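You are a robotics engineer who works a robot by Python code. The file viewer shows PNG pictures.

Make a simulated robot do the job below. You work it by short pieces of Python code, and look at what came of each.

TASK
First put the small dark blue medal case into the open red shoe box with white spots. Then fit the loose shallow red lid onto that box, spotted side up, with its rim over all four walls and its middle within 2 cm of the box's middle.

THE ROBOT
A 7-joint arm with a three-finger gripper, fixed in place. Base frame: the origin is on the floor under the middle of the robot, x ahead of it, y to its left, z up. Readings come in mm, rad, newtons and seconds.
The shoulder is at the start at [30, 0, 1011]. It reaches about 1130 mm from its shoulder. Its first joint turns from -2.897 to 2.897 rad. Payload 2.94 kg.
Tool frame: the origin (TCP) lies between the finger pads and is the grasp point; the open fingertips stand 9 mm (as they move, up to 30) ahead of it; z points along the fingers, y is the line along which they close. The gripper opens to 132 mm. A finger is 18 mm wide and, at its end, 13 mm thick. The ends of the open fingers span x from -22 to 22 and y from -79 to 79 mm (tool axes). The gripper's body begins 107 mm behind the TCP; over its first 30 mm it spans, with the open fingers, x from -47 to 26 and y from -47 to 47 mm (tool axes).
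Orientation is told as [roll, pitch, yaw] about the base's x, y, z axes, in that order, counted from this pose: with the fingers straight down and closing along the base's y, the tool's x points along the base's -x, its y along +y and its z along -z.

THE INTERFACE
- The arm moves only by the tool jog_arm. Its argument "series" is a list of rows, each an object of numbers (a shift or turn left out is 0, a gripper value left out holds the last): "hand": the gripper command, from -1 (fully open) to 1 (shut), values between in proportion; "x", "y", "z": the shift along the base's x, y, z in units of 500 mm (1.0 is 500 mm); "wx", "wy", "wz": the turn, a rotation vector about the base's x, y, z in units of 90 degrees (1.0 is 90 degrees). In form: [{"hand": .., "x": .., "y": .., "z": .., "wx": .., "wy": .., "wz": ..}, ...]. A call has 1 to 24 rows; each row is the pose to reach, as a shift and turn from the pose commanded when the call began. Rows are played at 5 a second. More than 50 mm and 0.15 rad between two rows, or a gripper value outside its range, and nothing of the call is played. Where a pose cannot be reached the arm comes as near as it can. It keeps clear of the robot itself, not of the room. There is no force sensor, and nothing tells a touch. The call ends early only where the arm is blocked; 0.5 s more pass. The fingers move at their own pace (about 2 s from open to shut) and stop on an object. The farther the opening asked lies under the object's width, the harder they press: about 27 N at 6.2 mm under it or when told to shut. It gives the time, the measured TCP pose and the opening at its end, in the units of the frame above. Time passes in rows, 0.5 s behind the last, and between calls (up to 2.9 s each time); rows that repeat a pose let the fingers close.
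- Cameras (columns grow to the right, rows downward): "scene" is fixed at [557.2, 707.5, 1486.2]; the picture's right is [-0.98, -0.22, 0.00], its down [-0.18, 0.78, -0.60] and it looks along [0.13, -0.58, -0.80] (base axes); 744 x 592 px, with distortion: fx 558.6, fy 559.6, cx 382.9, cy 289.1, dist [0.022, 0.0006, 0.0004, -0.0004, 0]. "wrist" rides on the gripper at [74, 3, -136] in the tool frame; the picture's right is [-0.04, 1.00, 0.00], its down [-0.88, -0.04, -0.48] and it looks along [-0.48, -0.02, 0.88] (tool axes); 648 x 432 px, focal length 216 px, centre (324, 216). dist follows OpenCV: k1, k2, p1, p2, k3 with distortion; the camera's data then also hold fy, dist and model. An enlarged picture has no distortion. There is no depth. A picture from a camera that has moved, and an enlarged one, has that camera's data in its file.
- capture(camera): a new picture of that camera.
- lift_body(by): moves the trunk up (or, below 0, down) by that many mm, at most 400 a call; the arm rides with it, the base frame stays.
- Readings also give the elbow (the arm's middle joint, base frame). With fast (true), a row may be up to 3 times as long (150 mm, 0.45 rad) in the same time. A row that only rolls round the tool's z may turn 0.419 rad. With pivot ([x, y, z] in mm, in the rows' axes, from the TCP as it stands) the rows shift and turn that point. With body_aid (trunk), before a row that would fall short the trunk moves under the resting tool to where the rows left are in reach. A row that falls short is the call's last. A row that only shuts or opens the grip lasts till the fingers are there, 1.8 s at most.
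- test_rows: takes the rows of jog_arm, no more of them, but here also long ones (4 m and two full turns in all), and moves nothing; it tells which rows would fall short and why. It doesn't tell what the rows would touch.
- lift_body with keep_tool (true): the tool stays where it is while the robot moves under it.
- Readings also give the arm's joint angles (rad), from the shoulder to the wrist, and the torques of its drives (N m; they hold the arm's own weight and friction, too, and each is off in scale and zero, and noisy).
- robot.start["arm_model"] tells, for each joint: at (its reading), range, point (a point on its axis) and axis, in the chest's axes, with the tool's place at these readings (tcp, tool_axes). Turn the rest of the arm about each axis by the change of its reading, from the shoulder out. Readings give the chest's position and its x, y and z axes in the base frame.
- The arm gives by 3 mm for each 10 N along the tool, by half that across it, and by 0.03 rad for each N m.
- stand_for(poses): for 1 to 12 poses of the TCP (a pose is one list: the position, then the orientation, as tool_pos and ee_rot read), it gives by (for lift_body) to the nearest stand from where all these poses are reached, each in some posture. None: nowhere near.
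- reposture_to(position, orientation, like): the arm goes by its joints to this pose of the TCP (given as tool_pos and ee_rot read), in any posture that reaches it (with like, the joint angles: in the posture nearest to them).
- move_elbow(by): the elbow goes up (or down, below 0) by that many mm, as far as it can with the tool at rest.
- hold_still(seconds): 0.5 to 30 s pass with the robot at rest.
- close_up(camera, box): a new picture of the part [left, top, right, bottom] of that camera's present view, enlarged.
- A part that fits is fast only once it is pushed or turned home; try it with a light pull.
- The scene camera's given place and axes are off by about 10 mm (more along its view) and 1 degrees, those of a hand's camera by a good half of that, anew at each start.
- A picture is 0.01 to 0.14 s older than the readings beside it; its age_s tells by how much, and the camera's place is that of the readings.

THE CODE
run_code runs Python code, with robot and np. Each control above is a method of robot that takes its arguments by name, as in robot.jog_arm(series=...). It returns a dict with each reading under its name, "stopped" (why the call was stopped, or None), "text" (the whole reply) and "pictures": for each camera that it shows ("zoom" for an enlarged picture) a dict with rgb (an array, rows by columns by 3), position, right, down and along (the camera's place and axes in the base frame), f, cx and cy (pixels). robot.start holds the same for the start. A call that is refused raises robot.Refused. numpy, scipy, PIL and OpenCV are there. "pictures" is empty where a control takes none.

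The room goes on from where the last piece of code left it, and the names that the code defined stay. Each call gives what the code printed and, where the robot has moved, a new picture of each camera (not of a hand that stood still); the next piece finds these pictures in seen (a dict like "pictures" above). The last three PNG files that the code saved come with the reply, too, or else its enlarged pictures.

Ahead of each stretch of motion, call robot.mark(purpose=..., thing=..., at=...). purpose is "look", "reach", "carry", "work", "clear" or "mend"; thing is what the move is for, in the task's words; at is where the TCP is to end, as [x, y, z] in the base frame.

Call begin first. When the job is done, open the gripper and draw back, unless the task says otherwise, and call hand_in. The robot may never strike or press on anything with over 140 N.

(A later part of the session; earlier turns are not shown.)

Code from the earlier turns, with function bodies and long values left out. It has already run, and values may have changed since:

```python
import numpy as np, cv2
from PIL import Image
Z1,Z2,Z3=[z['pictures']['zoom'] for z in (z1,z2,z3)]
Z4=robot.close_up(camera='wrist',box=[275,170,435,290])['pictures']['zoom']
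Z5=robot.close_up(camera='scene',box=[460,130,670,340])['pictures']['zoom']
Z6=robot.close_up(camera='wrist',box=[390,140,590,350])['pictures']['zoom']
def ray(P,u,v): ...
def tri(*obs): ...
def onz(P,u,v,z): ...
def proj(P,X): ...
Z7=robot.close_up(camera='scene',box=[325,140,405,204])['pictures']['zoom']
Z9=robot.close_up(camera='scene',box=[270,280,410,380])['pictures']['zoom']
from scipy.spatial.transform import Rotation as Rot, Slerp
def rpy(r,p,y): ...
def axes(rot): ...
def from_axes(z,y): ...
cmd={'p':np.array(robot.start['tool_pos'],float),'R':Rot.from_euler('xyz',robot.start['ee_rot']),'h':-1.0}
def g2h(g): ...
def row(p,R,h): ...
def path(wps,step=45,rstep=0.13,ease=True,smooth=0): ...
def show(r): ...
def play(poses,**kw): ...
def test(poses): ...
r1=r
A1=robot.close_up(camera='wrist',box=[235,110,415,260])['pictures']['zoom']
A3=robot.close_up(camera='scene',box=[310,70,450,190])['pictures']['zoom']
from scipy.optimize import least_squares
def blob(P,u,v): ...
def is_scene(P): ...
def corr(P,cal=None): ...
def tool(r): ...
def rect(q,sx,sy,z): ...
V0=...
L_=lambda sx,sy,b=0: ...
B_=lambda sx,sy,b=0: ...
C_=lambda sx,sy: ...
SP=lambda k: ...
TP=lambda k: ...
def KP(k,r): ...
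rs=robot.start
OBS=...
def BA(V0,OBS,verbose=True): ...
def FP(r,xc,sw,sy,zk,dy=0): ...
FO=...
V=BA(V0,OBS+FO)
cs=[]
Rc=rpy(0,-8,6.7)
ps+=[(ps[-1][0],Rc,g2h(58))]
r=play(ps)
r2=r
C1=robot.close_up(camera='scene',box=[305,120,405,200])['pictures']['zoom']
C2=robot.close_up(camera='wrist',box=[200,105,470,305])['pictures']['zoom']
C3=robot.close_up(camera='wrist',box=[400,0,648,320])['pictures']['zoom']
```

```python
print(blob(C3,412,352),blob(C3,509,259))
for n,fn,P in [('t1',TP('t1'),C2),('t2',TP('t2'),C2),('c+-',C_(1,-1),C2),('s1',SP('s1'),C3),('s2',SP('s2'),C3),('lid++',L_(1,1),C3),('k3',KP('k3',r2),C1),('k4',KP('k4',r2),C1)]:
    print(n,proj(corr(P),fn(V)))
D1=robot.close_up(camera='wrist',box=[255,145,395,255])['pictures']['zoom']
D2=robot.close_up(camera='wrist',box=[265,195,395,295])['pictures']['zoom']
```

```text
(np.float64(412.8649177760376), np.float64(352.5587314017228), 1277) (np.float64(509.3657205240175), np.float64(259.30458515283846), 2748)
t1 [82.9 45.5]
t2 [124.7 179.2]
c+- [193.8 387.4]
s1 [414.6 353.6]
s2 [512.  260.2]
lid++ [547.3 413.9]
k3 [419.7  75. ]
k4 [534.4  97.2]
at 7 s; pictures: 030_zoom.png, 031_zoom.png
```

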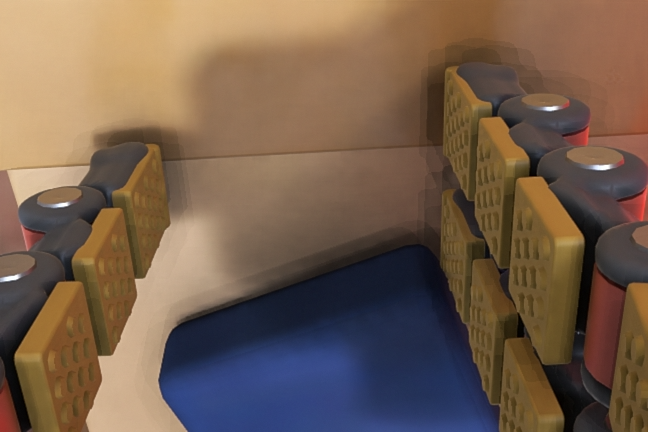

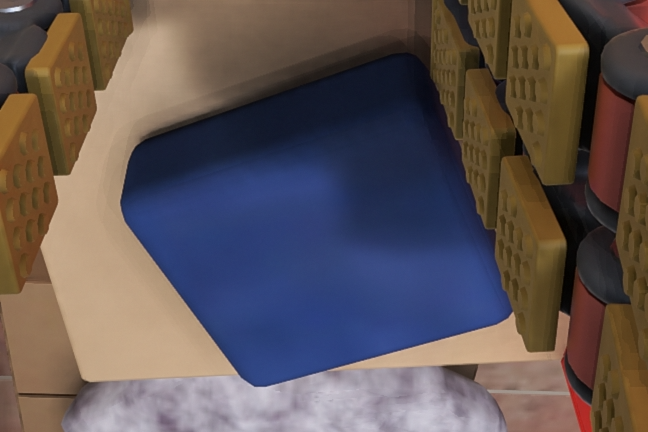

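```python
V0.update(z2=np.array([29.]))
O2=[(TP('t1'),C2,81,47,1.5),(TP('t2'),C2,124,180,1.5),(C_(1,-1),C2,191,386,2),(SP('s1'),C3,413,352.2,.7),(SP('s2'),C3,509.7,258.8,.7),(L_(1,1),C3,545,412,1.5),
(KP('k3',r2),C1,421,79,2),(KP('k4',r2),C1,537,102,2),
(FP(r2,13,1,1,'z2'),D1,446,68,3),(FP(r2,13,-1,1,'z2'),D1,444,166,3),(FP(r2,-13,1,1,'z2'),D1,442,191,3),(FP(r2,-13,-1,1,'z2'),D1,441,270,3),(FP(r2,0,1,-1,'z2'),D1,159,145,3),(FP(r2,0,-1,-1,'z2'),D1,170,218,3),
(FP(r2,-13,0,1,'z2',12),C1,387,444,4),(FP(r2,13,0,1,'z2',12),C1,466,461,4)]
V=BA(V0,OBS+FO+O2);CAL={'s':V['s'],'w':V['w']}
p,A=tool(r2)
for xc in (-22,22): print('tip',p+A@[xc,29,V['z2'][0]])
for (u,v) in [(122,281),(327,250),(364,385),(155,416)]: print('case scene',onz(corr(C1),u,v,581))
for (u,v) in [(118,206),(253,390),(519,318)]: print('case wrist',onz(corr(D2),u,v,581))
for (u,v) in [(140,140),(420,50)]: print('case wrist bottom',onz(corr(D2),u,v,561))
print('old case height', tri((corr(A1),388,252),(corr(Z7),207,310)), onz(corr(Z7),340,384,V['car'][5]),onz(corr(Z7),340,318,581))
```

```text
s [-1.405 11.696 -1.    -0.001 -0.008 -0.015] +- [1.484 1.315 2.824 0.001 0.001 0.002]
w [ 1.699  6.9    5.593 -0.003  0.004  0.002] +- [0.275 0.604 1.104 0.002 0.001 0.001]
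lid [799.302 -93.463   0.004 328.918 209.389 587.216  29.153] +- [0.469 0.534 0.002 0.755 0.741 1.197 0.621]
box [756.877 367.907  -0.004 199.336 318.426 687.382 112.676] +- [1.164 0.757 0.002 0.931 1.345 2.042 2.184]
car [ 798.618 -152.658    0.122  317.407  398.219  558.152] +- [0.673 0.764 0.003 1.132 1.269 1.331]
s1 [ 896.28  -138.573] +- [0.516 0.5  ]
s2 [ 821.845 -122.183] +- [0.435 0.489]
s3 [ 746.176 -130.131] +- [0.444 0.494]
s5 [653.949 -14.145] +- [0.723 0.933]
t1 [ 799.545 -355.012] +- [0.508 0.55 ]
t2 [ 848.908 -348.846] +- [0.585 0.533]
pink [380.298 192.81  579.023] +- [1.836 3.317 7.842]
k1 [ -17.058   46.461 -158.279] +- [0.666 5.296 4.145]
k2 [  17.07    45.422 -157.478] +- [0.683 4.612 3.685]
k3 [ -16.783   45.501 -117.051] +- [0.542 4.641 3.963]
k4 [  17.419   43.598 -115.606] +- [0.525 4.126 3.59 ]
s4 [720.443 -85.962] +- [0.464 0.54 ]
pw [8.996] +- [0.153]
z0 [8.452] +- [0.982]
z1 [23.729] +- [1.197]
z2 [30.6] +- [1.286]
rms 1.1832954691072592 [(55, array([5. , 0.3])), (56, array([4.7, 0.2])), (57, array([5.1, 0.1])), (58, array([ 4.3, -1.6])), (59, array([ 5.3, -0.1])), (60, array([ 4.9, -2.1])), (61, array([-2.4, -0.9])), (66, array([-1.5,  2.2])), (80, array([-0.6, -3.4])), (84, array([-0. ,  2.3]))]
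tip [ 861.2 -252.7  569.5]
tip [ 817.9 -257.6  563.4]
case scene [ 950.3 -282.6  581. ]
case scene [ 889.2 -313.5  581. ]
case scene [ 859.9 -253.   581. ]
case scene [ 920.7 -223.1  581. ]
case wrist [ 888.6 -314.   581. ]
case wrist [ 948.4 -284.1  581. ]
case wrist [ 918.4 -224.9  581. ]
case wrist bottom [ 887.6 -312.   561. ]
case wrist bottom [ 860.1 -253.9  561. ]
old case height (array([ 874. , -243.2,  582.3]), [0.26665723604532826, 0.2666572360453464]) [ 841.1 -249.8  558.2] [ 840.4 -249.6  581. ]
at 7 s; pictures: none, as the robot has not moved
```

```python
cc=np.array([904.6,-268.5]);yaw=26.7
def casepose(pit,roll,back,low=2.5,tip=29):
    R=rpy(0,0,yaw)*rpy(roll,-pit,0);A=axes(R)
    e=np.array([np.cos(np.radians(yaw)),np.sin(np.radians(yaw))])
    zs=[(A@[x,y,30])[2] for x,y in [(22,34),(-22,34),(22,47),(9,-34),(9,-47)]]
    z=V['car'][5]+low-min(zs)
    c=A@[0,0,tip-7]
    return np.r_[cc-back*e-c[:2],z],R
for pit,roll,back in [(10,-3,8),(12,-3,8),(14,-3,8),(16,-3,8),(16,0,8),(18,0,8)]:
    p,R=casepose(pit,roll,back);A=axes(R)
    print(pit,roll,p,'wrist dist',np.linalg.norm(p-268*A[:,2]-[33,-11,1011]),[round((p+A@[x,y,29])[2],1) for x,y in [(22,34),(4,34),(-4,34),(-22,34),(9,-34),(-9,-34)]])
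    test([(p+[-20,0,45],R,-.3),(p,R,-.3)])
```

```text
10 -3 [ 893.5 -272.8  596.4] wrist dist 869.6406668431778 [np.float64(562.3), np.float64(565.4), np.float64(566.8), np.float64(569.9), np.float64(568.1), np.float64(571.2)]
would fall short: row 2 (row 2: the arm is stretched; short by 13.0 mm and 0.0 rad; the last pose is in reach with the trunk moved by -50.0 mm; with body_aid the robot looks for a place from which the rows are in reach)
12 -3 [ 892.9 -273.1  596.9] wrist dist 862.9894185487583 [np.float64(562.3), np.float64(566.0), np.float64(567.7), np.float64(571.4), np.float64(568.5), np.float64(572.2)]
every row is in reach
14 -3 [ 892.2 -273.5  597.4] wrist dist 856.5185651273993 [np.float64(562.3), np.float64(566.6), np.float64(568.6), np.float64(572.9), np.float64(568.9), np.float64(573.2)]
every row is in reach
16 -3 [ 891.5 -273.8  597.9] wrist dist 850.2394942220884 [np.float64(562.3), np.float64(567.2), np.float64(569.4), np.float64(574.4), np.float64(569.3), np.float64(574.2)]
every row is in reach
16 0 [ 892.  -274.8  595.6] wrist dist 861.4174929928968 [np.float64(561.6), np.float64(566.6), np.float64(568.8), np.float64(573.7), np.float64(565.2), np.float64(570.2)]
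every row is in reach
18 0 [ 891.4 -275.1  596. ] wrist dist 855.4148848369784 [np.float64(561.6), np.float64(567.2), np.float64(569.6), np.float64(575.2), np.float64(565.6), np.float64(571.2)]
every row is in reach
at 7 s; pictures: scene, wrist
```

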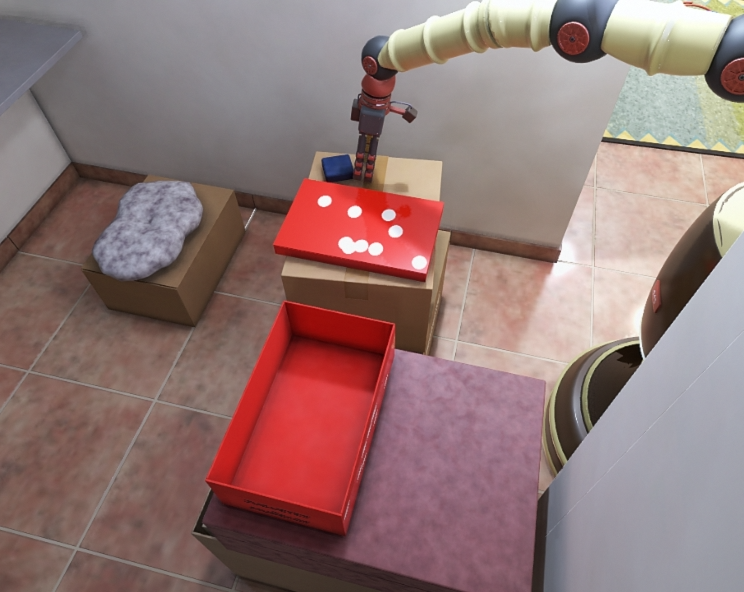

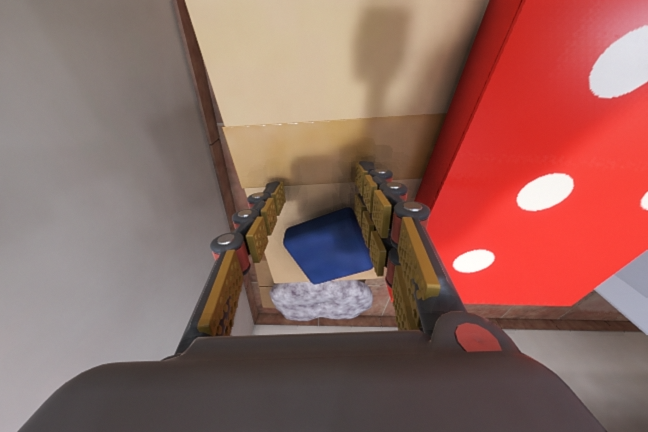

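```python
pg,Rg=casepose(14,-0.5,9,low=1.5);print(pg)
off=np.array([1.2,3.0,-2.0])   # command minus measured, seen so far
ps=path([((836,-281,632),Rc,g2h(70)),(pg+off+[0,0,66],Rg,g2h(86))],step=30,rstep=.1,smooth=.6)
t=robot.test_rows(series=[row(*x) for x in ps]);print(len(ps),t['text'])
if 'every row' in t['text']:
    robot.mark(purpose='mend',thing='small dark blue medal case',at=[float(x) for x in pg])
    r=play(ps)
```

```text
[ 891.7 -274.8  594.5]
6 every row is in reach
t 9.7 stop None pos [893.9, -275.4, 660.9] rot [ -0.3 -13.8  26.8] gap 88.4
 cmd [ 892.9 -271.8  658.5] [ -0.5 -14.   26.7] q [0.36, 1.464, -0.003, 0.428, 0.197, 1.086, -0.904] tq [0.76, -49.28, -27.02, -12.92, 0.27, -0.25, -0.19] elbow [451.3, -157.4, 1016.5]
at 10 s; pictures: scene, wrist
```

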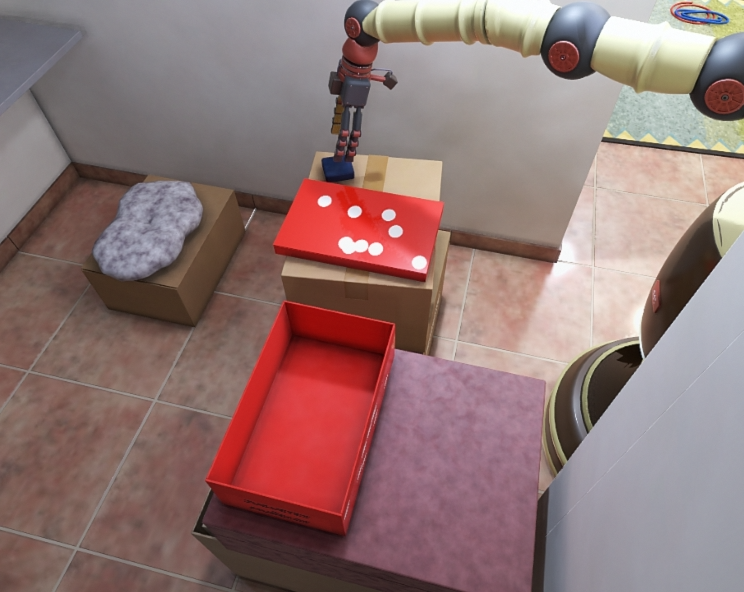

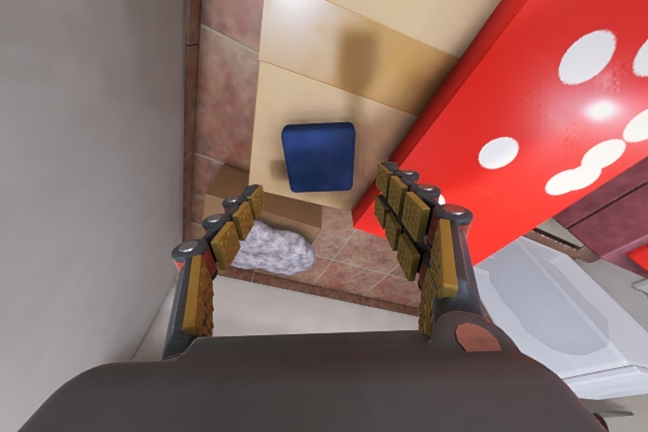

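```python
r3=r;W3=seen['wrist']
E1=robot.close_up(camera='wrist',box=[235,100,415,240])['pictures']['zoom']
def draw(P,pts,name,lines=()):
    im=P['rgb'].copy();Q=corr(P)
    for X in pts:
        u,v=proj(Q,X);cv2.circle(im,(int(round(u)),int(round(v))),3,(0,255,0),-1)
    for a,b in lines:
        pa,pb=proj(Q,a),proj(Q,b);cv2.line(im,tuple(int(round(x*16)) for x in pa),tuple(int(round(x*16)) for x in pb),(0,255,255),1,cv2.LINE_AA,4)
    Image.fromarray(im).save(name)
p,A=tool(r3);pd=p-[0,0,66]
ln=[]
for x0,x1,y in [(22,4,43),(-4,-22,43),(9,-9,-43)]:
    ln.append((pd+A@[x0,y,25],pd+A@[x1,y,25]));ln.append((pd+A@[x0,y,10],pd+A@[x1,y,10]))
e=np.array([np.cos(np.radians(yaw)),np.sin(np.radians(yaw)),0]);n=np.array([-e[1],e[0],0])
pts=[np.r_[cc,581]+a*34*e+b*33.5*n for a in(-1,1) for b in(-1,1)]+[L_(1,-1)(V),L_(1,-1,1)(V),C_(1,-1)(V)]
draw(E1,pts,'chk.png',ln)
```

```text
at 10 s; pictures: chk.png
```

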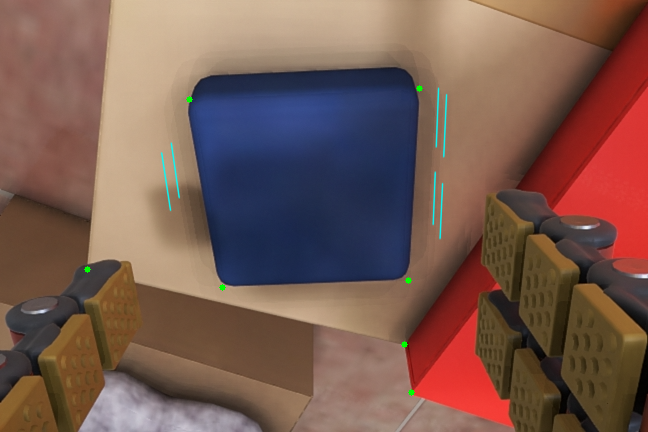

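```python
r=robot.lift_body(by=-66);cmd['p']=cmd['p']+[0,0,-66];show(r);print(r['text'])
```

```text
t 11.0 stop None pos [895.9, -273.2, 595.3] rot [ -0.3 -13.9  26.8] gap 86.3
 cmd [ 892.9 -271.8  592.5] [ -0.5 -14.   26.7] q [0.36, 1.504, -0.082, 0.463, 0.197, 1.087, -0.904] tq [0.32, -48.84, -26.91, -13.0, 0.16, -0.22, -0.11] elbow [453.3, -159.6, 953.3]
time: 11.0
tool_pos: [895.9, -273.2, 595.3]
ee_rot: [-0.005, -0.242, 0.467]
finger_gap: 86.3
joint angles: [0.36, 1.504, -0.082, 0.463, 0.197, 1.087, -0.904]
joint torques: [0.32, -48.84, -26.91, -13.0, 0.16, -0.22, -0.11]
elbow: [453.3, -159.6, 953.3]
trunk travel left (down, up): [-9.0, 531.0]
chest position: [6.9, -2.2, 945.1]
chest axes: [[1.0, 0.0, -0.007], [0.0, 1.0, 0.0014], [0.007, -0.0014, 1.0]]
at 11 s; pictures: scene, wrist
```

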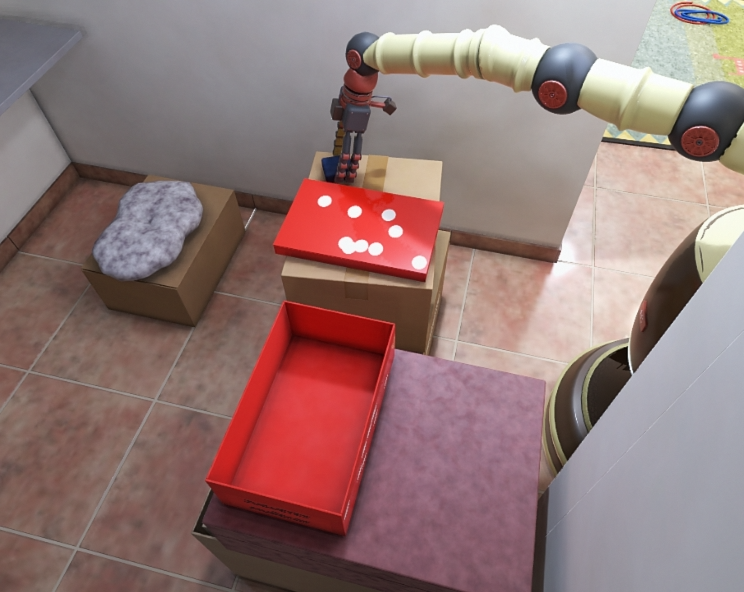

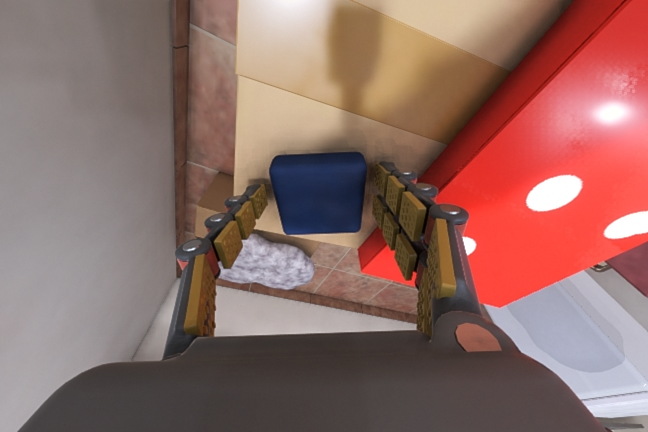

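```python
r=play([(cmd['p'],cmd['R'],g2h(61))])
F1=robot.close_up(camera='wrist',box=[235,125,415,265])['pictures']['zoom']
```

```text
t 13.0 stop None pos [892.3, -273.4, 595.0] rot [ -0.1 -13.9  26.8] gap 69.7
 cmd [ 892.9 -271.8  592.5] [ -0.5 -14.   26.7] q [0.36, 1.478, -0.065, 0.494, 0.201, 1.068, -0.909] tq [0.88, -49.33, -27.31, -13.2, 0.12, -0.26, -0.13] elbow [454.6, -158.7, 960.8]
at 13 s; pictures: scene, wrist, 046_zoom.png
```

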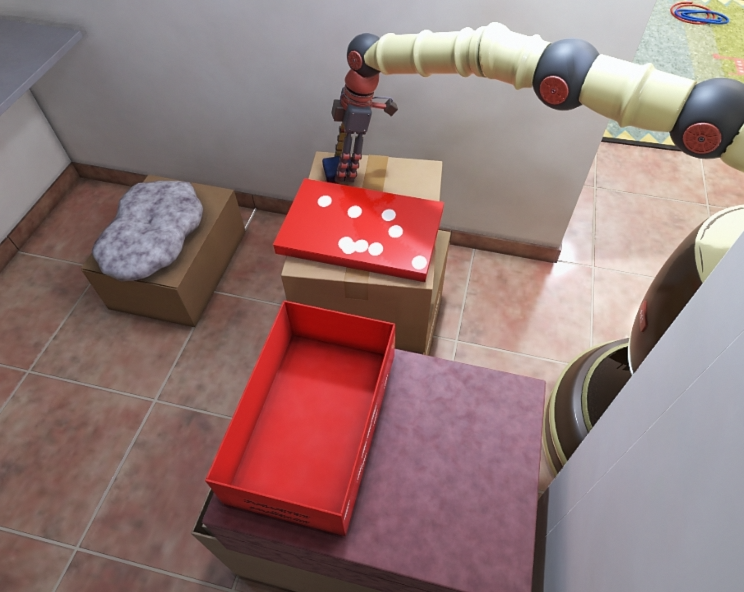

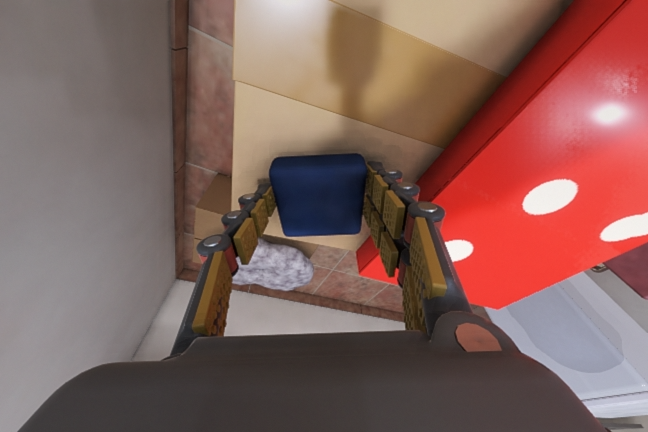

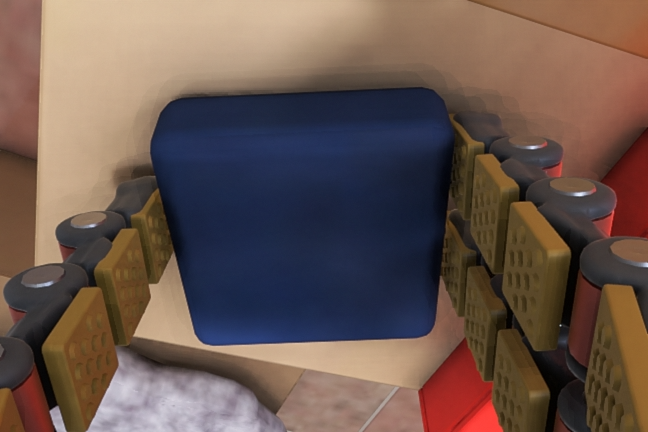

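```python
Rb=rpy(0,0,0)*rpy(-.5,-14,0);hg=cmd['h']
robot.mark(purpose='carry',thing='small dark blue medal case',at=[748,345,615])
ps=path([((884,-268,660),Rg,hg),((800,60,785),rpy(0,0,8)*Rb,hg),((755,300,785),Rb,hg),((748,340,745),Rb,hg)],step=42,smooth=1.3)
t=robot.test_rows(series=[row(*x) for x in ps]);print(len(ps),t['text'])
for x in ps: print(x[0],end=' ')
if 'every row' in t['text']: r=play(ps)
```

```text
19 every row is in reach
[ 890.3 -270.6  612.6] [ 883.7 -258.2  645.1] [ 875.9 -235.   669.4] [ 866.8 -200.9  685.6] [ 857.4 -164.1  699.6] [ 847.9 -127.2  713.7] [838.5 -90.3 727.7] [829.1 -53.4 741.8] [819.6 -16.6 755.8] [810.2  20.4 769.4] [801.4  58.2 779.1] [793.2  97.  784.2] [785.6 136.7 785. ] [778.1 176.6 785. ] [770.7 216.5 785. ] [763.3 256.  784.2] [756.5 292.4 775.6] [750.5 325.8 759.2] [748. 340. 745.] t 17.9 stop None pos [748.1, 337.6, 747.7] rot [ -0.4 -14.    0.2] gap 69.7
 cmd [748. 340. 745.] [ -0.5 -14.    0. ] q [-0.478, 0.749, 0.199, 1.187, -0.164, 0.789, 0.581] tq [0.43, -42.12, -25.39, -12.37, -0.46, -0.6, -0.11] elbow [345.9, 161.1, 1199.5]
at 18 s; pictures: scene, wrist
```

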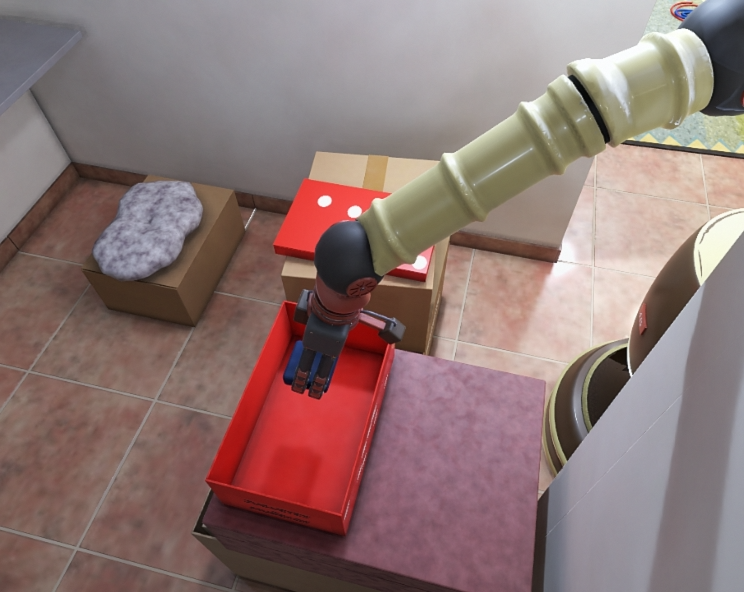

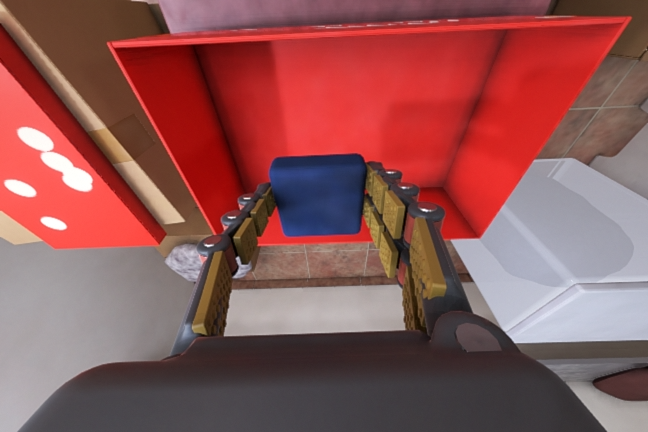

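```python
r4=r;W4=seen['wrist']
G1=robot.close_up(camera='wrist',box=[95,10,245,110])['pictures']['zoom']
G2=robot.close_up(camera='wrist',box=[490,0,640,100])['pictures']['zoom']
G3=robot.close_up(camera='wrist',box=[380,160,530,260])['pictures']['zoom']
for n,fn,P in [('--',B_(-1,-1),G1),('--b',B_(-1,-1,1),G1),('-+',B_(-1,1),G2),('-+b',B_(-1,1,1),G2),('++',B_(1,1),G3),('++b',B_(1,1,1),G3)]:
    print(n,proj(corr(P),fn(V)))
```

```text
-- [ 49.  132.6]
--b [403.3  93.7]
-+ [615.6  60.6]
-+b [87.5 65.9]
++ [434.6 336.7]
++b [269.6 108.1]
at 18 s; pictures: 051_zoom.png, 052_zoom.png, 053_zoom.png
```

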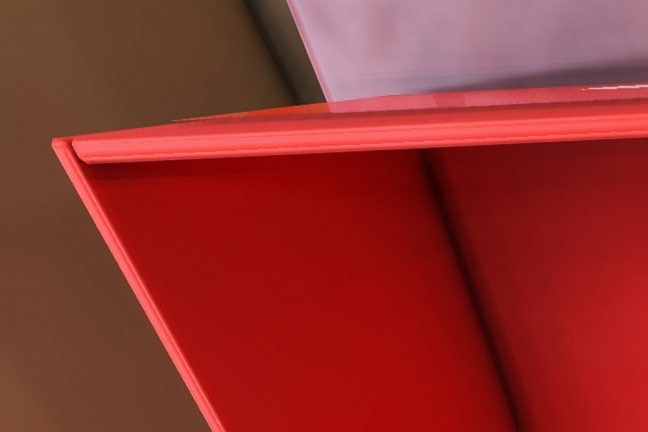

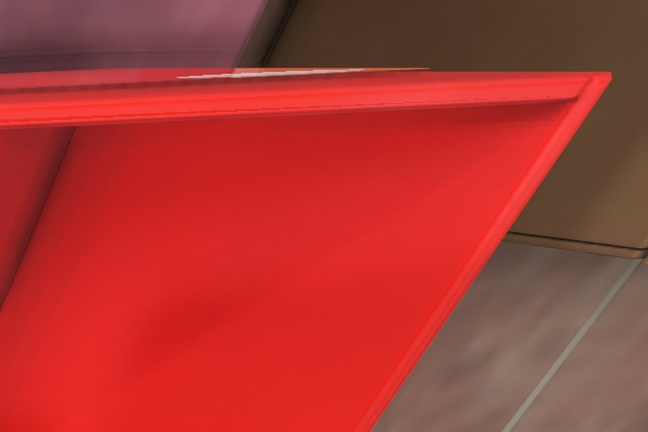

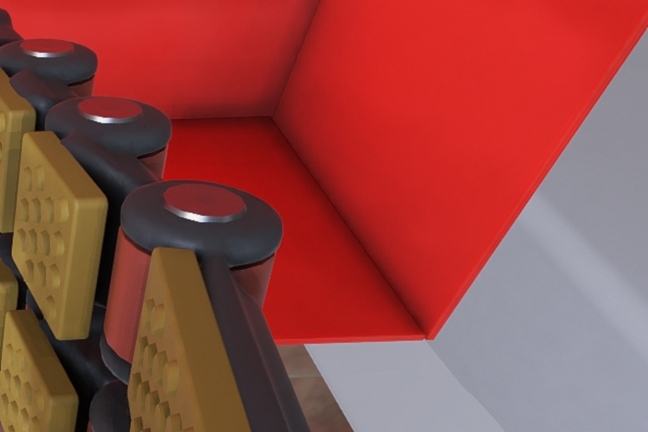

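```python
def BI(sx,sy):
    def f(V):
        q=V['box'].copy();q[3]-=5;q[4]-=5;return rect(q,sx,sy,V['fl'][0])
    return f
V0['fl']=np.array([577.])
O3=[(B_(-1,-1),G1,51,139,4),(B_(-1,1),G2,612,71,4),(B_(1,1),G3,432,340,2.5),(BI(1,1),G3,272,117,2.5),(BI(1,-1),Z4,134,282,1.5),(BI(1,1),Z4,494,271,1.5),(BI(1,-1),Z9,120,319,2.5),
(L_(1,1),W4,157,246,1),(L_(1,-1),W4,54,249,1),(SP('s1'),W4,53.5,223.3,.7),(SP('s2'),W4,20.3,187.8,.7)]
V=BA(V0,OBS+FO+O2+O3);CAL={'s':V['s'],'w':V['w']}
for u,v in [(425,150),(518,430)]: print(onz(corr(G1),u,v,V['fl'][0]))
for u,v in [(76,128),(0,312)]: print(onz(corr(G2),u,v,V['fl'][0]))
print(BI(-1,-1)(V),BI(-1,1)(V))
```

```text
s [-1.636 10.61  -2.097 -0.001 -0.008 -0.013] +- [1.142 0.98  1.757 0.001 0.001 0.001]
w [ 1.74   7.039  4.941 -0.003  0.004  0.002] +- [0.239 0.596 1.014 0.001 0.001 0.001]
lid [799.376 -93.47    0.002 329.025 209.293 587.932  29.196] +- [0.453 0.454 0.002 0.626 0.685 1.097 0.616]
box [757.527 367.936  -0.006 199.407 318.575 688.179 112.893] +- [0.617 0.419 0.001 0.673 0.905 1.369 2.103]
car [ 798.69  -152.668    0.121  317.633  398.091  558.812] +- [0.665 0.717 0.002 1.057 1.218 1.255]
s1 [ 896.359 -138.614] +- [0.493 0.453]
s2 [ 821.905 -122.103] +- [0.425 0.432]
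s3 [ 746.2   -130.068] +- [0.431 0.449]
s5 [654.082 -13.931] +- [0.705 0.84 ]
t1 [ 799.351 -354.956] +- [0.472 0.526]
t2 [ 848.734 -348.851] +- [0.558 0.519]
pink [380.34  192.688 578.368] +- [1.747 3.281 7.716]
k1 [ -16.993   45.238 -158.311] +- [0.652 5.136 4.094]
k2 [  17.215   44.397 -157.603] +- [0.673 4.457 3.606]
k3 [ -16.747   44.514 -117.129] +- [0.53  4.508 3.927]
k4 [  17.511   42.783 -115.76 ] +- [0.517 3.994 3.528]
s4 [720.511 -85.886] +- [0.438 0.47 ]
pw [9.01] +- [0.152]
z0 [7.99] +- [0.979]
z1 [23.102] +- [1.152]
z2 [29.983] +- [1.25]
fl [582.038] +- [1.833]
rms 1.1394752021448267 [(55, array([4.7, 0.2])), (56, array([4.5, 0.1])), (57, array([ 4.9, -0. ])), (58, array([ 4.1, -1.8])), (59, array([ 5.5, -0. ])), (60, array([ 5.1, -2.1])), (61, array([-2.5, -0.9])), (66, array([-1.5,  2.4])), (80, array([-0.6, -3.3])), (84, array([0. , 2.4])), (94, array([ 2. , -0.8]))]
[666.4 212.7 582. ]
[727.7 210.9 582. ]
[668.2 526.3 582. ]
[703.6 525.9 582. ]
[659.5 211.7 582. ] [661.2 525.3 582. ]
at 18 s; pictures: none, as the robot has not moved
```

```python
ps=path([((748,340,630),Rb,hg)],step=36)
ps=ps[:-1]+[((748,340,632),Rb,hg),((748,340,620),Rb,hg),((748,340,614.5),Rb,hg)]
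for x in ps: print(x[0],end=' ')
r=play(ps)
robot.mark(purpose='clear',thing='small dark blue medal case',at=[748,340,750])
H1=robot.close_up(camera='wrist',box=[235,125,415,265])['pictures']['zoom']
```

```text
[748.  340.  730.6] [748.  340.  701.9] [748.  340.  673.1] [748.  340.  644.4] (748, 340, 632) (748, 340, 620) (748, 340, 614.5) t 19.5 stop None pos [748.9, 337.4, 620.5] rot [ -0.3 -14.1   0. ] gap 69.7
 cmd [748.  340.  614.5] [ -0.5 -14.    0. ] q [-0.478, 0.888, 0.272, 1.145, -0.199, 0.621, 0.628] tq [-0.74, -40.75, -23.63, -10.76, -0.25, -0.61, -0.17] elbow [381.0, 183.1, 1133.4]
at 20 s; pictures: scene, wrist, 055_zoom.png
```

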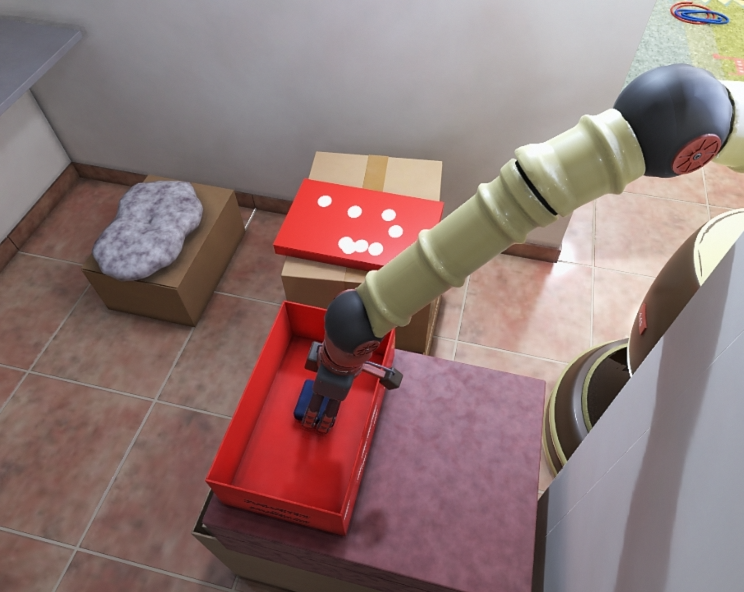

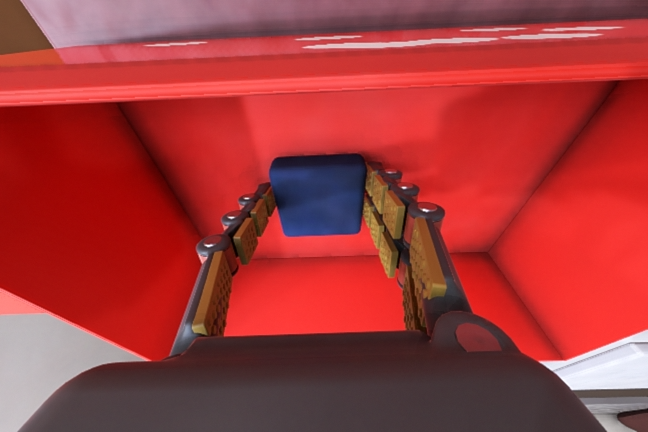

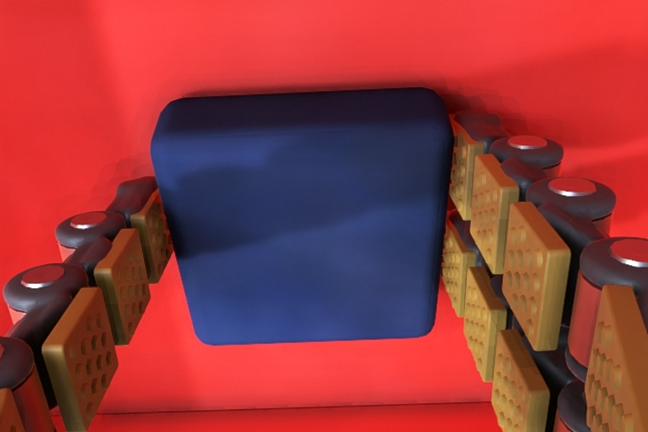

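```python
Rp=rpy(0,0,-5.9)*rpy(0,-30,0)
r=play([(cmd['p']+[0,0,1],Rb,g2h(92))])
robot.mark(purpose='reach',thing='loose shallow red lid',at=[995,-94,583])
ps=path([((746,340,745),Rb,g2h(110)),((830,170,770),rpy(0,0,-2)*rpy(0,-20,0),-1),((975,-65,690),Rp,-1),((995,-91,632),Rp,-1)],step=44,smooth=1.0)
t=robot.test_rows(series=[row(*x) for x in ps]);print(len(ps),t['text'])
for x in ps: print(x[0],end=' ')
if 'every row' in t['text']: r=play(ps)
```

```text
t 20.5 stop None pos [747.8, 337.7, 618.7] rot [ -0.3 -14.1   0. ] gap 92.1
 cmd [748.  340.  615.5] [ -0.5 -14.    0. ] q [-0.48, 0.888, 0.272, 1.147, -0.201, 0.621, 0.63] tq [0.66, -42.1, -24.64, -10.99, -0.37, -0.52, -0.14] elbow [381.0, 183.1, 1133.4]
17 every row is in reach
[747.7 340.  636.6] [747.  340.  678.8] [747.8 337.1 718.2] [756.2 319.5 743.1] [772.5 286.4 752.9] [791.  248.9 758.4] [809.5 211.4 763.9] [828.7 174.7 765.2] [849.1 139.2 759.2] [870.3 104.7 747.8] [891.6  70.2 736. ] [912.9  35.7 724.3] [934.1   1.2 712.5] [955.3 -33.  700.5] [973.8 -61.7 680.7] [988.7 -82.8 650.4] [995. -91. 632.] t 25.2 stop None pos [998.5, -94.1, 633.8] rot [  0.1 -29.9  -5.8] gap 131.2
 cmd [995. -91. 632.] [  0.  -30.   -5.9] q [0.096, 1.276, 0.093, 0.634, -0.002, 0.613, 0.009] tq [0.92, -49.34, -27.47, -13.4, -0.03, -1.22, -0.16] elbow [470.5, -43.8, 1006.2]
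at 25 s; pictures: scene, wrist
```

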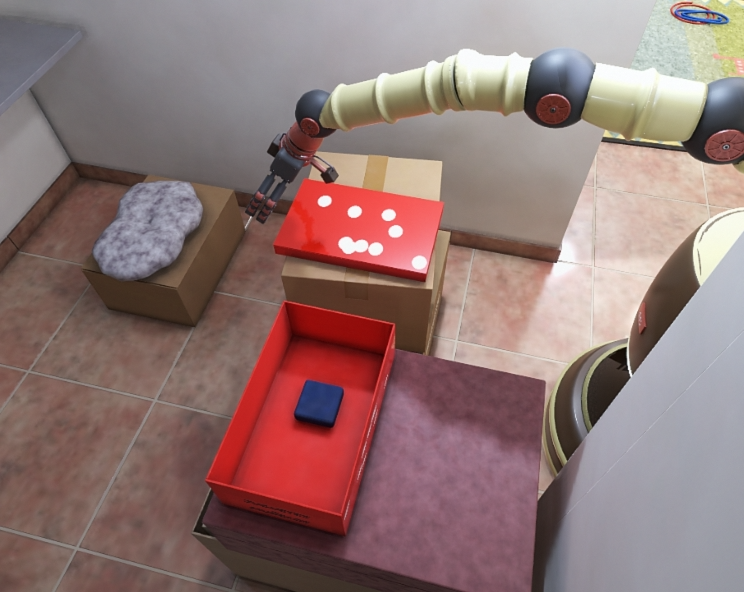

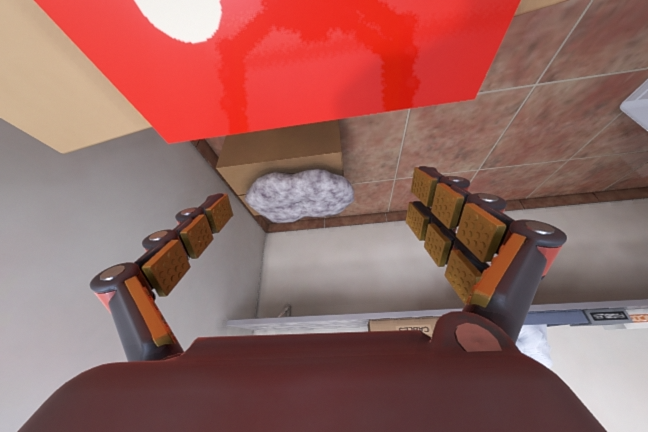

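```python
r5=r;W5=seen['wrist']
for u,v in [(167,143.5),(476,98.5)]: print(onz(corr(W5),u,v,V['lid'][5]))
print(L_(1,-1)(V),L_(1,1)(V))
p,A=tool(r5);print('cam',corr(W5)['position'])
```

```text
[ 966.2 -201.5  587.9]
[964.9  10.6 587.9]
[ 964.1 -197.8  587.9] [963.7  11.5 587.9]
cam [875.5 -76.1 718.8]
at 25 s; pictures: none, as the robot has not moved
```

```python
robot.mark(purpose='work',thing='loose shallow red lid',at=[940,-94,584])
ps=[((x,-91,z),Rp,-1) for x,z in [(995,620),(994,598),(991,584),(983,582),(972,582),(960,582),(949,582),(941,582),(937,582)]]
r=play(ps)
```

```text
t 28.1 stop None pos [938.2, -93.3, 584.8] rot [  0.1 -29.9  -5.8] gap 131.2
 cmd [937. -91. 582.] [  0.  -30.   -5.9] q [0.103, 1.087, 0.271, 0.888, 0.007, 0.367, -0.007] tq [0.73, -45.45, -25.81, -11.88, -0.01, -1.04, -0.14] elbow [452.1, -42.6, 1051.8]
at 28 s; pictures: scene, wrist
```

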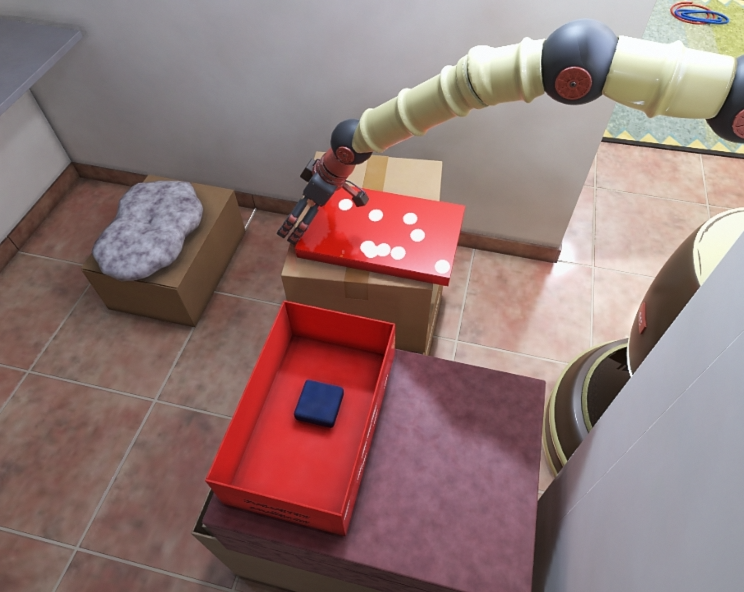

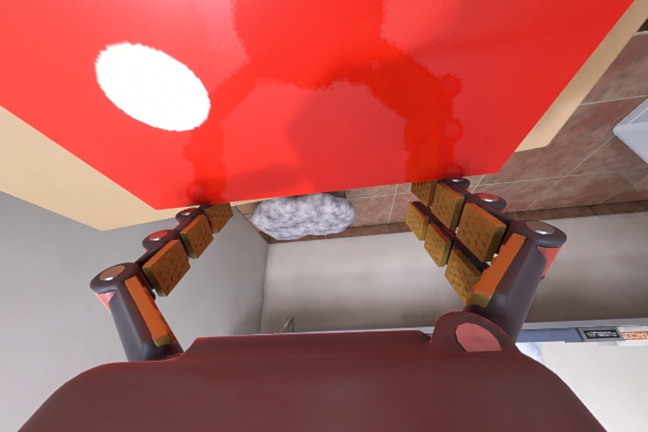

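```python
r6=r;W6=seen['wrist']
J1=robot.close_up(camera='scene',box=[385,190,495,300])['pictures']['zoom']
J2=robot.close_up(camera='scene',box=[270,160,480,300])['pictures']['zoom']
for u,v in [(156,209.5),(498,173)]: print(onz(corr(W6),u,v,V['lid'][5]))
```

```text
[ 918.  -199.6  587.9]
[918.1  10.9 587.9]
at 28 s; pictures: 063_zoom.png, 064_zoom.png
```

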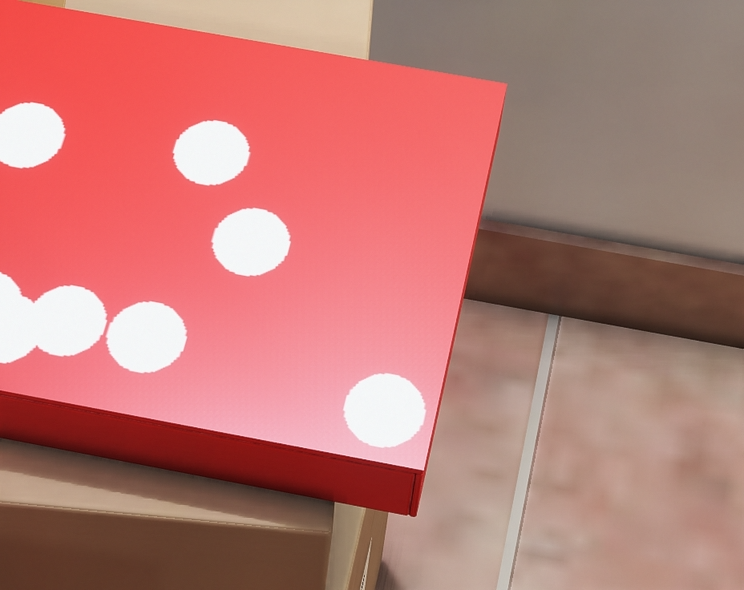

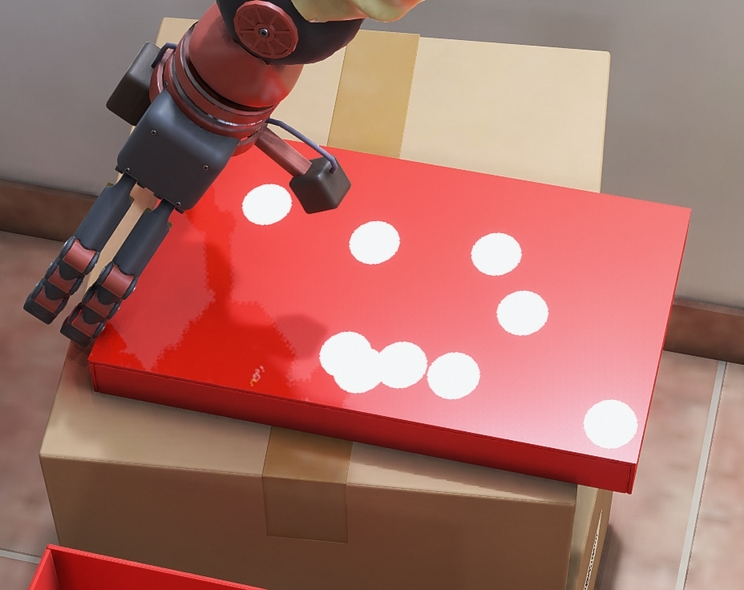

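```python
for u,v in [(507,84),(424,471)]: print(onz(corr(J1),u,v,V['lid'][5]))
print(onz(corr(J2),88,360,V['lid'][5]))
AM=robot.start['arm_model']
def fk(q,r):
    Rm=np.eye(3);t=np.zeros(3)
    for i in range(7):
        a=np.array(AM['axis'][i]);p=np.array(AM['point'][i]);Ri=Rot.from_rotvec(a/np.linalg.norm(a)*(q[i]-AM['at'][i])).as_matrix()
        t=t+Rm@(p-Ri@p);Rm=Rm@Ri
    C=np.array(r['chest axes']).T
    return np.array(r['chest position'])+C@(Rm@AM['tcp']+t),C@Rm@np.array(AM['tool_axes']).T
print(fk(r6['joint angles'],r6)[0],r6['tool_pos'])
def ikpath(poses,r):
    q=np.array(r['joint angles'],float);out=[]
    lo,hi=np.array(AM['range']).T
    for p,R,h in poses:
        q0=q.copy()
        def f(q):
            x,A=fk(q,r);return np.r_[(x-p),200*Rot.from_matrix(A@axes(R).T).as_rotvec(),3*(q-q0)]
        q=least_squares(f,q0,bounds=(lo,hi)).x;out.append(q.copy())
    return np.array(out)
def ori(yaw,pit,roll): return rpy(0,0,yaw)*rpy(0,-pit,0)*rpy(0,0,roll)
from scipy.interpolate import PchipInterpolator as PC
def spline(keys,n):
    K=np.array(keys,float);f=PC(K[:,0],K[:,1:],axis=0)
    w=np.ones(n);w[0]=w[-1]=.5;s=np.cumsum(w)/w.sum()*K[-1,0]
    return [(v[:3],ori(*v[3:6]),g2h(v[6])) for v in f(s)]
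def steps(ps):
    a=[(cmd['p'],cmd['R'],0)]+ps
    return max(np.linalg.norm(np.array(y[0])-x[0]) for x,y in zip(a,a[1:])),max((y[1]*x[1].inv()).magnitude() for x,y in zip(a,a[1:]))
for sg in (-1,1):
    keys=[(0,937,-91,582,-5.9,30,0,132),(1.3,942,-91,625,-5.9,31,0,132),(3.5,905,-88,690,-5.8,38,sg*10,110),(8,730,-76,725,-6.2,58,sg*42,62),(12,590,-80,690,-5,77,sg*72,60),(14.5,548,-89,625,-1.5,87,sg*87,60),(16,545,-91,571,0,90,sg*90,60)]
    ps=spline(keys,18);print(sg,steps(ps))
    ps2=[(np.array(p,float),ori(y,90,sg*90),0) for p,y in [((570,-91,571),0),((570,-91,680),0),((600,-50,770),15),((660,30,770),45),((730,130,770),75),((757,190,770),90),((757,190,720),90),((757,150,700),90)]]
    with np.printoptions(precision=2): print(ikpath(ps+ps2,r6))
    test(ps[::2]+[ps[-1]]+ps2)
```

```text
[ 586.4 -198.7  587.9]
[586.4  11.5 587.9]
[916.2  10.8 587.9]
[935.6 -94.3 589.4] [938.2, -93.3, 584.8]
-1 (np.float64(41.889779508824454), 0.1496865090584309)
[[ 0.1   1.09  0.26  0.88 -0.01  0.38  0.02]
 [ 0.1   1.03  0.26  0.91 -0.01  0.38  0.02]
 [ 0.1   0.93  0.3   1.01 -0.02  0.31  0.08]
 [ 0.1   0.8   0.36  1.13 -0.02  0.19  0.18]
 [ 0.1   0.69  0.44  1.24 -0.06  0.06  0.31]
 [ 0.1   0.58  0.5   1.38  0.05 -0.1   0.31]
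 [ 0.1   0.47  0.58  1.51  0.03 -0.28  0.46]
 [ 0.1   0.37  0.65  1.64  0.02 -0.45  0.6 ]
 [ 0.1   0.3   0.72  1.73  0.01 -0.63  0.73]
 [ 0.11  0.26  0.79  1.81 -0.01 -0.81  0.86]
 [ 0.13  0.23  0.87  1.87 -0.03 -1.    0.99]
 [ 0.15  0.24  0.95  1.89 -0.06 -1.2   1.11]
 [ 0.18  0.27  1.04  1.88 -0.09 -1.37  1.22]
 [ 0.21  0.33  1.11  1.84 -0.14 -1.54  1.32]
 [ 0.27  0.43  1.18  1.74 -0.22 -1.68  1.4 ]
 [ 0.32  0.54  1.22  1.63 -0.3  -1.78  1.44]
 [ 0.34  0.67  1.24  1.52 -0.35 -1.83  1.46]
 [ 0.35  0.73  1.24  1.46 -0.36 -1.84  1.47]
 [ 0.32  0.74  1.21  1.43 -0.33 -1.8   1.49]
 [ 0.32  0.44  1.16  1.73 -0.32 -1.75  1.51]
 [ 0.36  0.25  1.02  1.85 -0.63 -1.56  1.58]
 [ 0.35  0.44  0.86  1.58 -1.14 -1.46  1.8 ]
 [ 0.2   0.77  0.62  1.18 -1.52 -1.54  2.13]
 [ 0.1   1.    0.46  0.93 -1.65 -1.64  2.32]
 [ 0.1   1.1   0.45  0.86 -1.65 -1.64  2.29]
 [ 0.16  1.16  0.43  0.82 -1.69 -1.67  2.29]]
every row is in reach
1 (np.float64(41.889779508824454), 0.1525010123679632)
[[ 0.1   1.09  0.26  0.88 -0.01  0.38  0.02]
 [ 0.1   1.03  0.26  0.91 -0.01  0.38  0.02]
 [ 0.1   0.93  0.3   1.01 -0.02  0.31 -0.04]
 [ 0.1   0.8   0.36  1.14 -0.02  0.19 -0.13]
 [ 0.1   0.7   0.42  1.25 -0.08  0.06 -0.17]
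 [ 0.1   0.59  0.47  1.4   0.04 -0.11 -0.4 ]
 [ 0.1   0.48  0.54  1.54  0.03 -0.28 -0.51]
 [ 0.1   0.39  0.61  1.66  0.02 -0.46 -0.62]
 [ 0.1   0.32  0.68  1.76  0.01 -0.63 -0.74]
 [ 0.11  0.28  0.75  1.83 -0.01 -0.82 -0.86]
 [ 0.13  0.26  0.83  1.89 -0.03 -1.01 -0.98]
 [ 0.15  0.26  0.92  1.91 -0.05 -1.21 -1.11]
 [ 0.18  0.29  1.01  1.9  -0.09 -1.39 -1.24]
 [ 0.21  0.35  1.09  1.85 -0.14 -1.55 -1.36]
 [ 0.27  0.44  1.17  1.75 -0.22 -1.69 -1.5 ]
 [ 0.32  0.55  1.22  1.64 -0.3  -1.78 -1.6 ]
 [ 0.34  0.67  1.24  1.52 -0.35 -1.83 -1.66]
 [ 0.35  0.73  1.24  1.46 -0.36 -1.85 -1.67]
 [ 0.32  0.74  1.21  1.43 -0.33 -1.8  -1.65]
 [ 0.32  0.44  1.16  1.73 -0.32 -1.75 -1.63]
 [ 0.36  0.25  1.02  1.85 -0.62 -1.56 -1.56]
 [ 0.35  0.44  0.86  1.59 -1.14 -1.46 -1.34]
 [ 0.2   0.77  0.62  1.18 -1.52 -1.54 -1.01]
 [ 0.1   1.    0.46  0.93 -1.65 -1.64 -0.82]
 [ 0.1   1.1   0.45  0.86 -1.65 -1.64 -0.85]
 [ 0.16  1.16  0.43  0.82 -1.69 -1.67 -0.85]]
every row is in reach
at 28 s; pictures: scene, wrist
```

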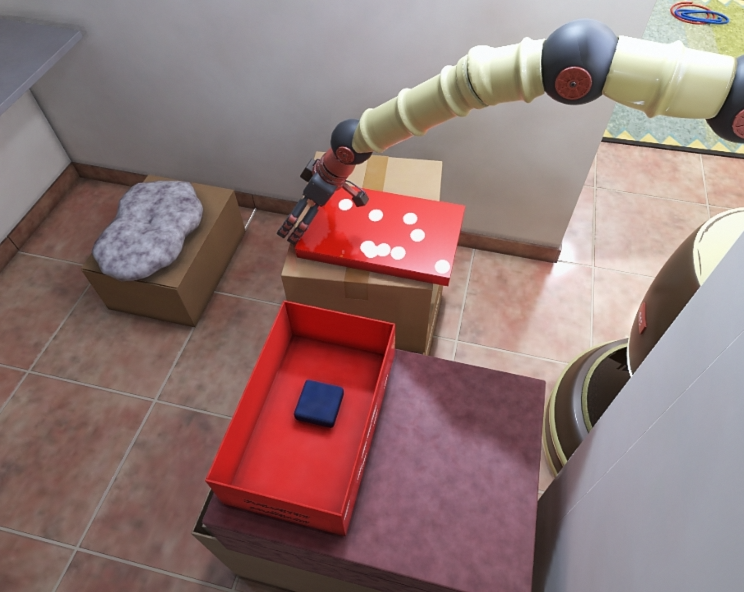

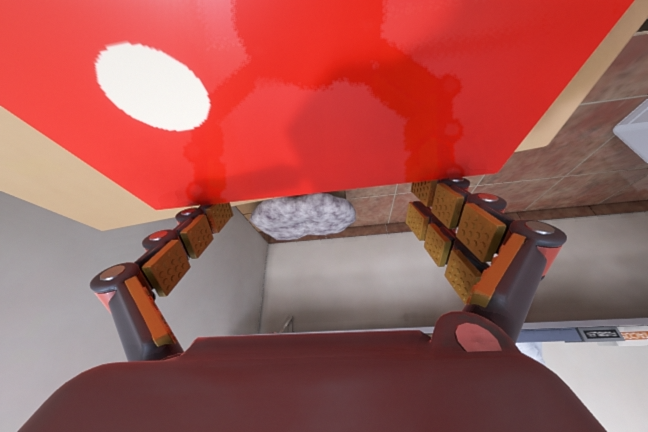

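```python
sg=-1
keys=[(0,937,-91,582,-5.9,30,0,132),(1.3,942,-91,625,-5.9,31,0,132),(3.5,905,-88,690,-5.8,38,sg*10,110),(8,730,-76,725,-6.2,58,sg*42,62),(12,585,-80,692,-5,77,sg*72,60),(14.5,540,-89,625,-1.5,87,sg*87,60),(16,539,-91,571,0,90,sg*90,60)]
ps=spline(keys,20);print(steps(ps))
t=robot.test_rows(series=[row(*x) for x in ps]);print(t['text'])
robot.mark(purpose='reach',thing='loose shallow red lid',at=[571,-94,573])
if 'every row' in t['text']: r=play(ps)
```

```text
(np.float64(37.4428014875575), 0.13379772095845452)
every row is in reach
t 33.7 stop None pos [542.1, -92.2, 575.2] rot [ 89.8  -0.1 -90.1] gap 60.3
 cmd [539. -91. 571.] [ 90.   0. -90.] q [0.361, 0.541, 1.677, 1.047, -0.361, -1.689, 1.525] tq [0.48, -22.92, -10.8, -1.21, -0.3, -2.25, -0.16] elbow [281.3, -95.9, 993.8]
at 34 s; pictures: scene, wrist
```

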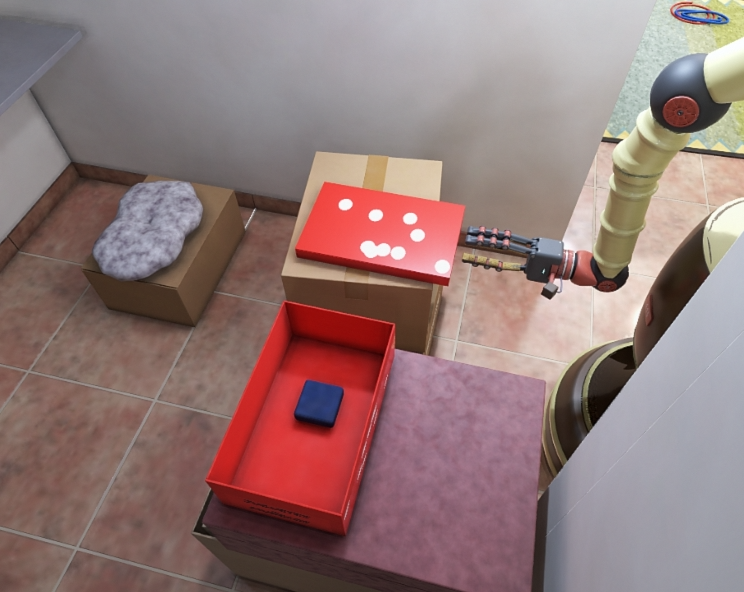

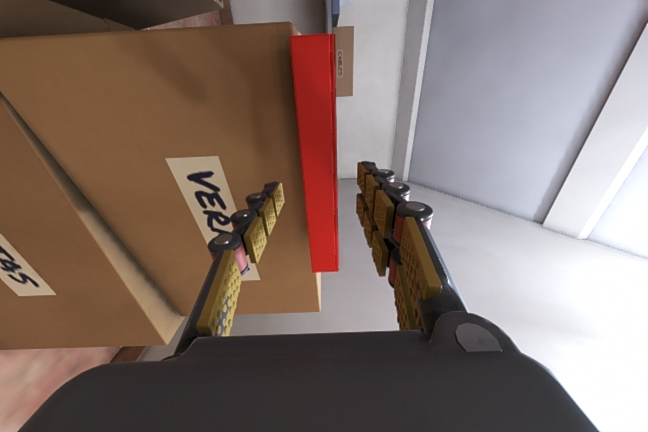

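```python
r7=r;W7=seen['wrist']
K1=robot.close_up(camera='wrist',box=[260,10,380,90])['pictures']['zoom']
K2=robot.close_up(camera='wrist',box=[265,215,385,295])['pictures']['zoom']
K3=robot.close_up(camera='scene',box=[420,195,550,298])['pictures']['zoom']
```

```text
at 34 s; pictures: 071_zoom.png, 072_zoom.png, 073_zoom.png
```

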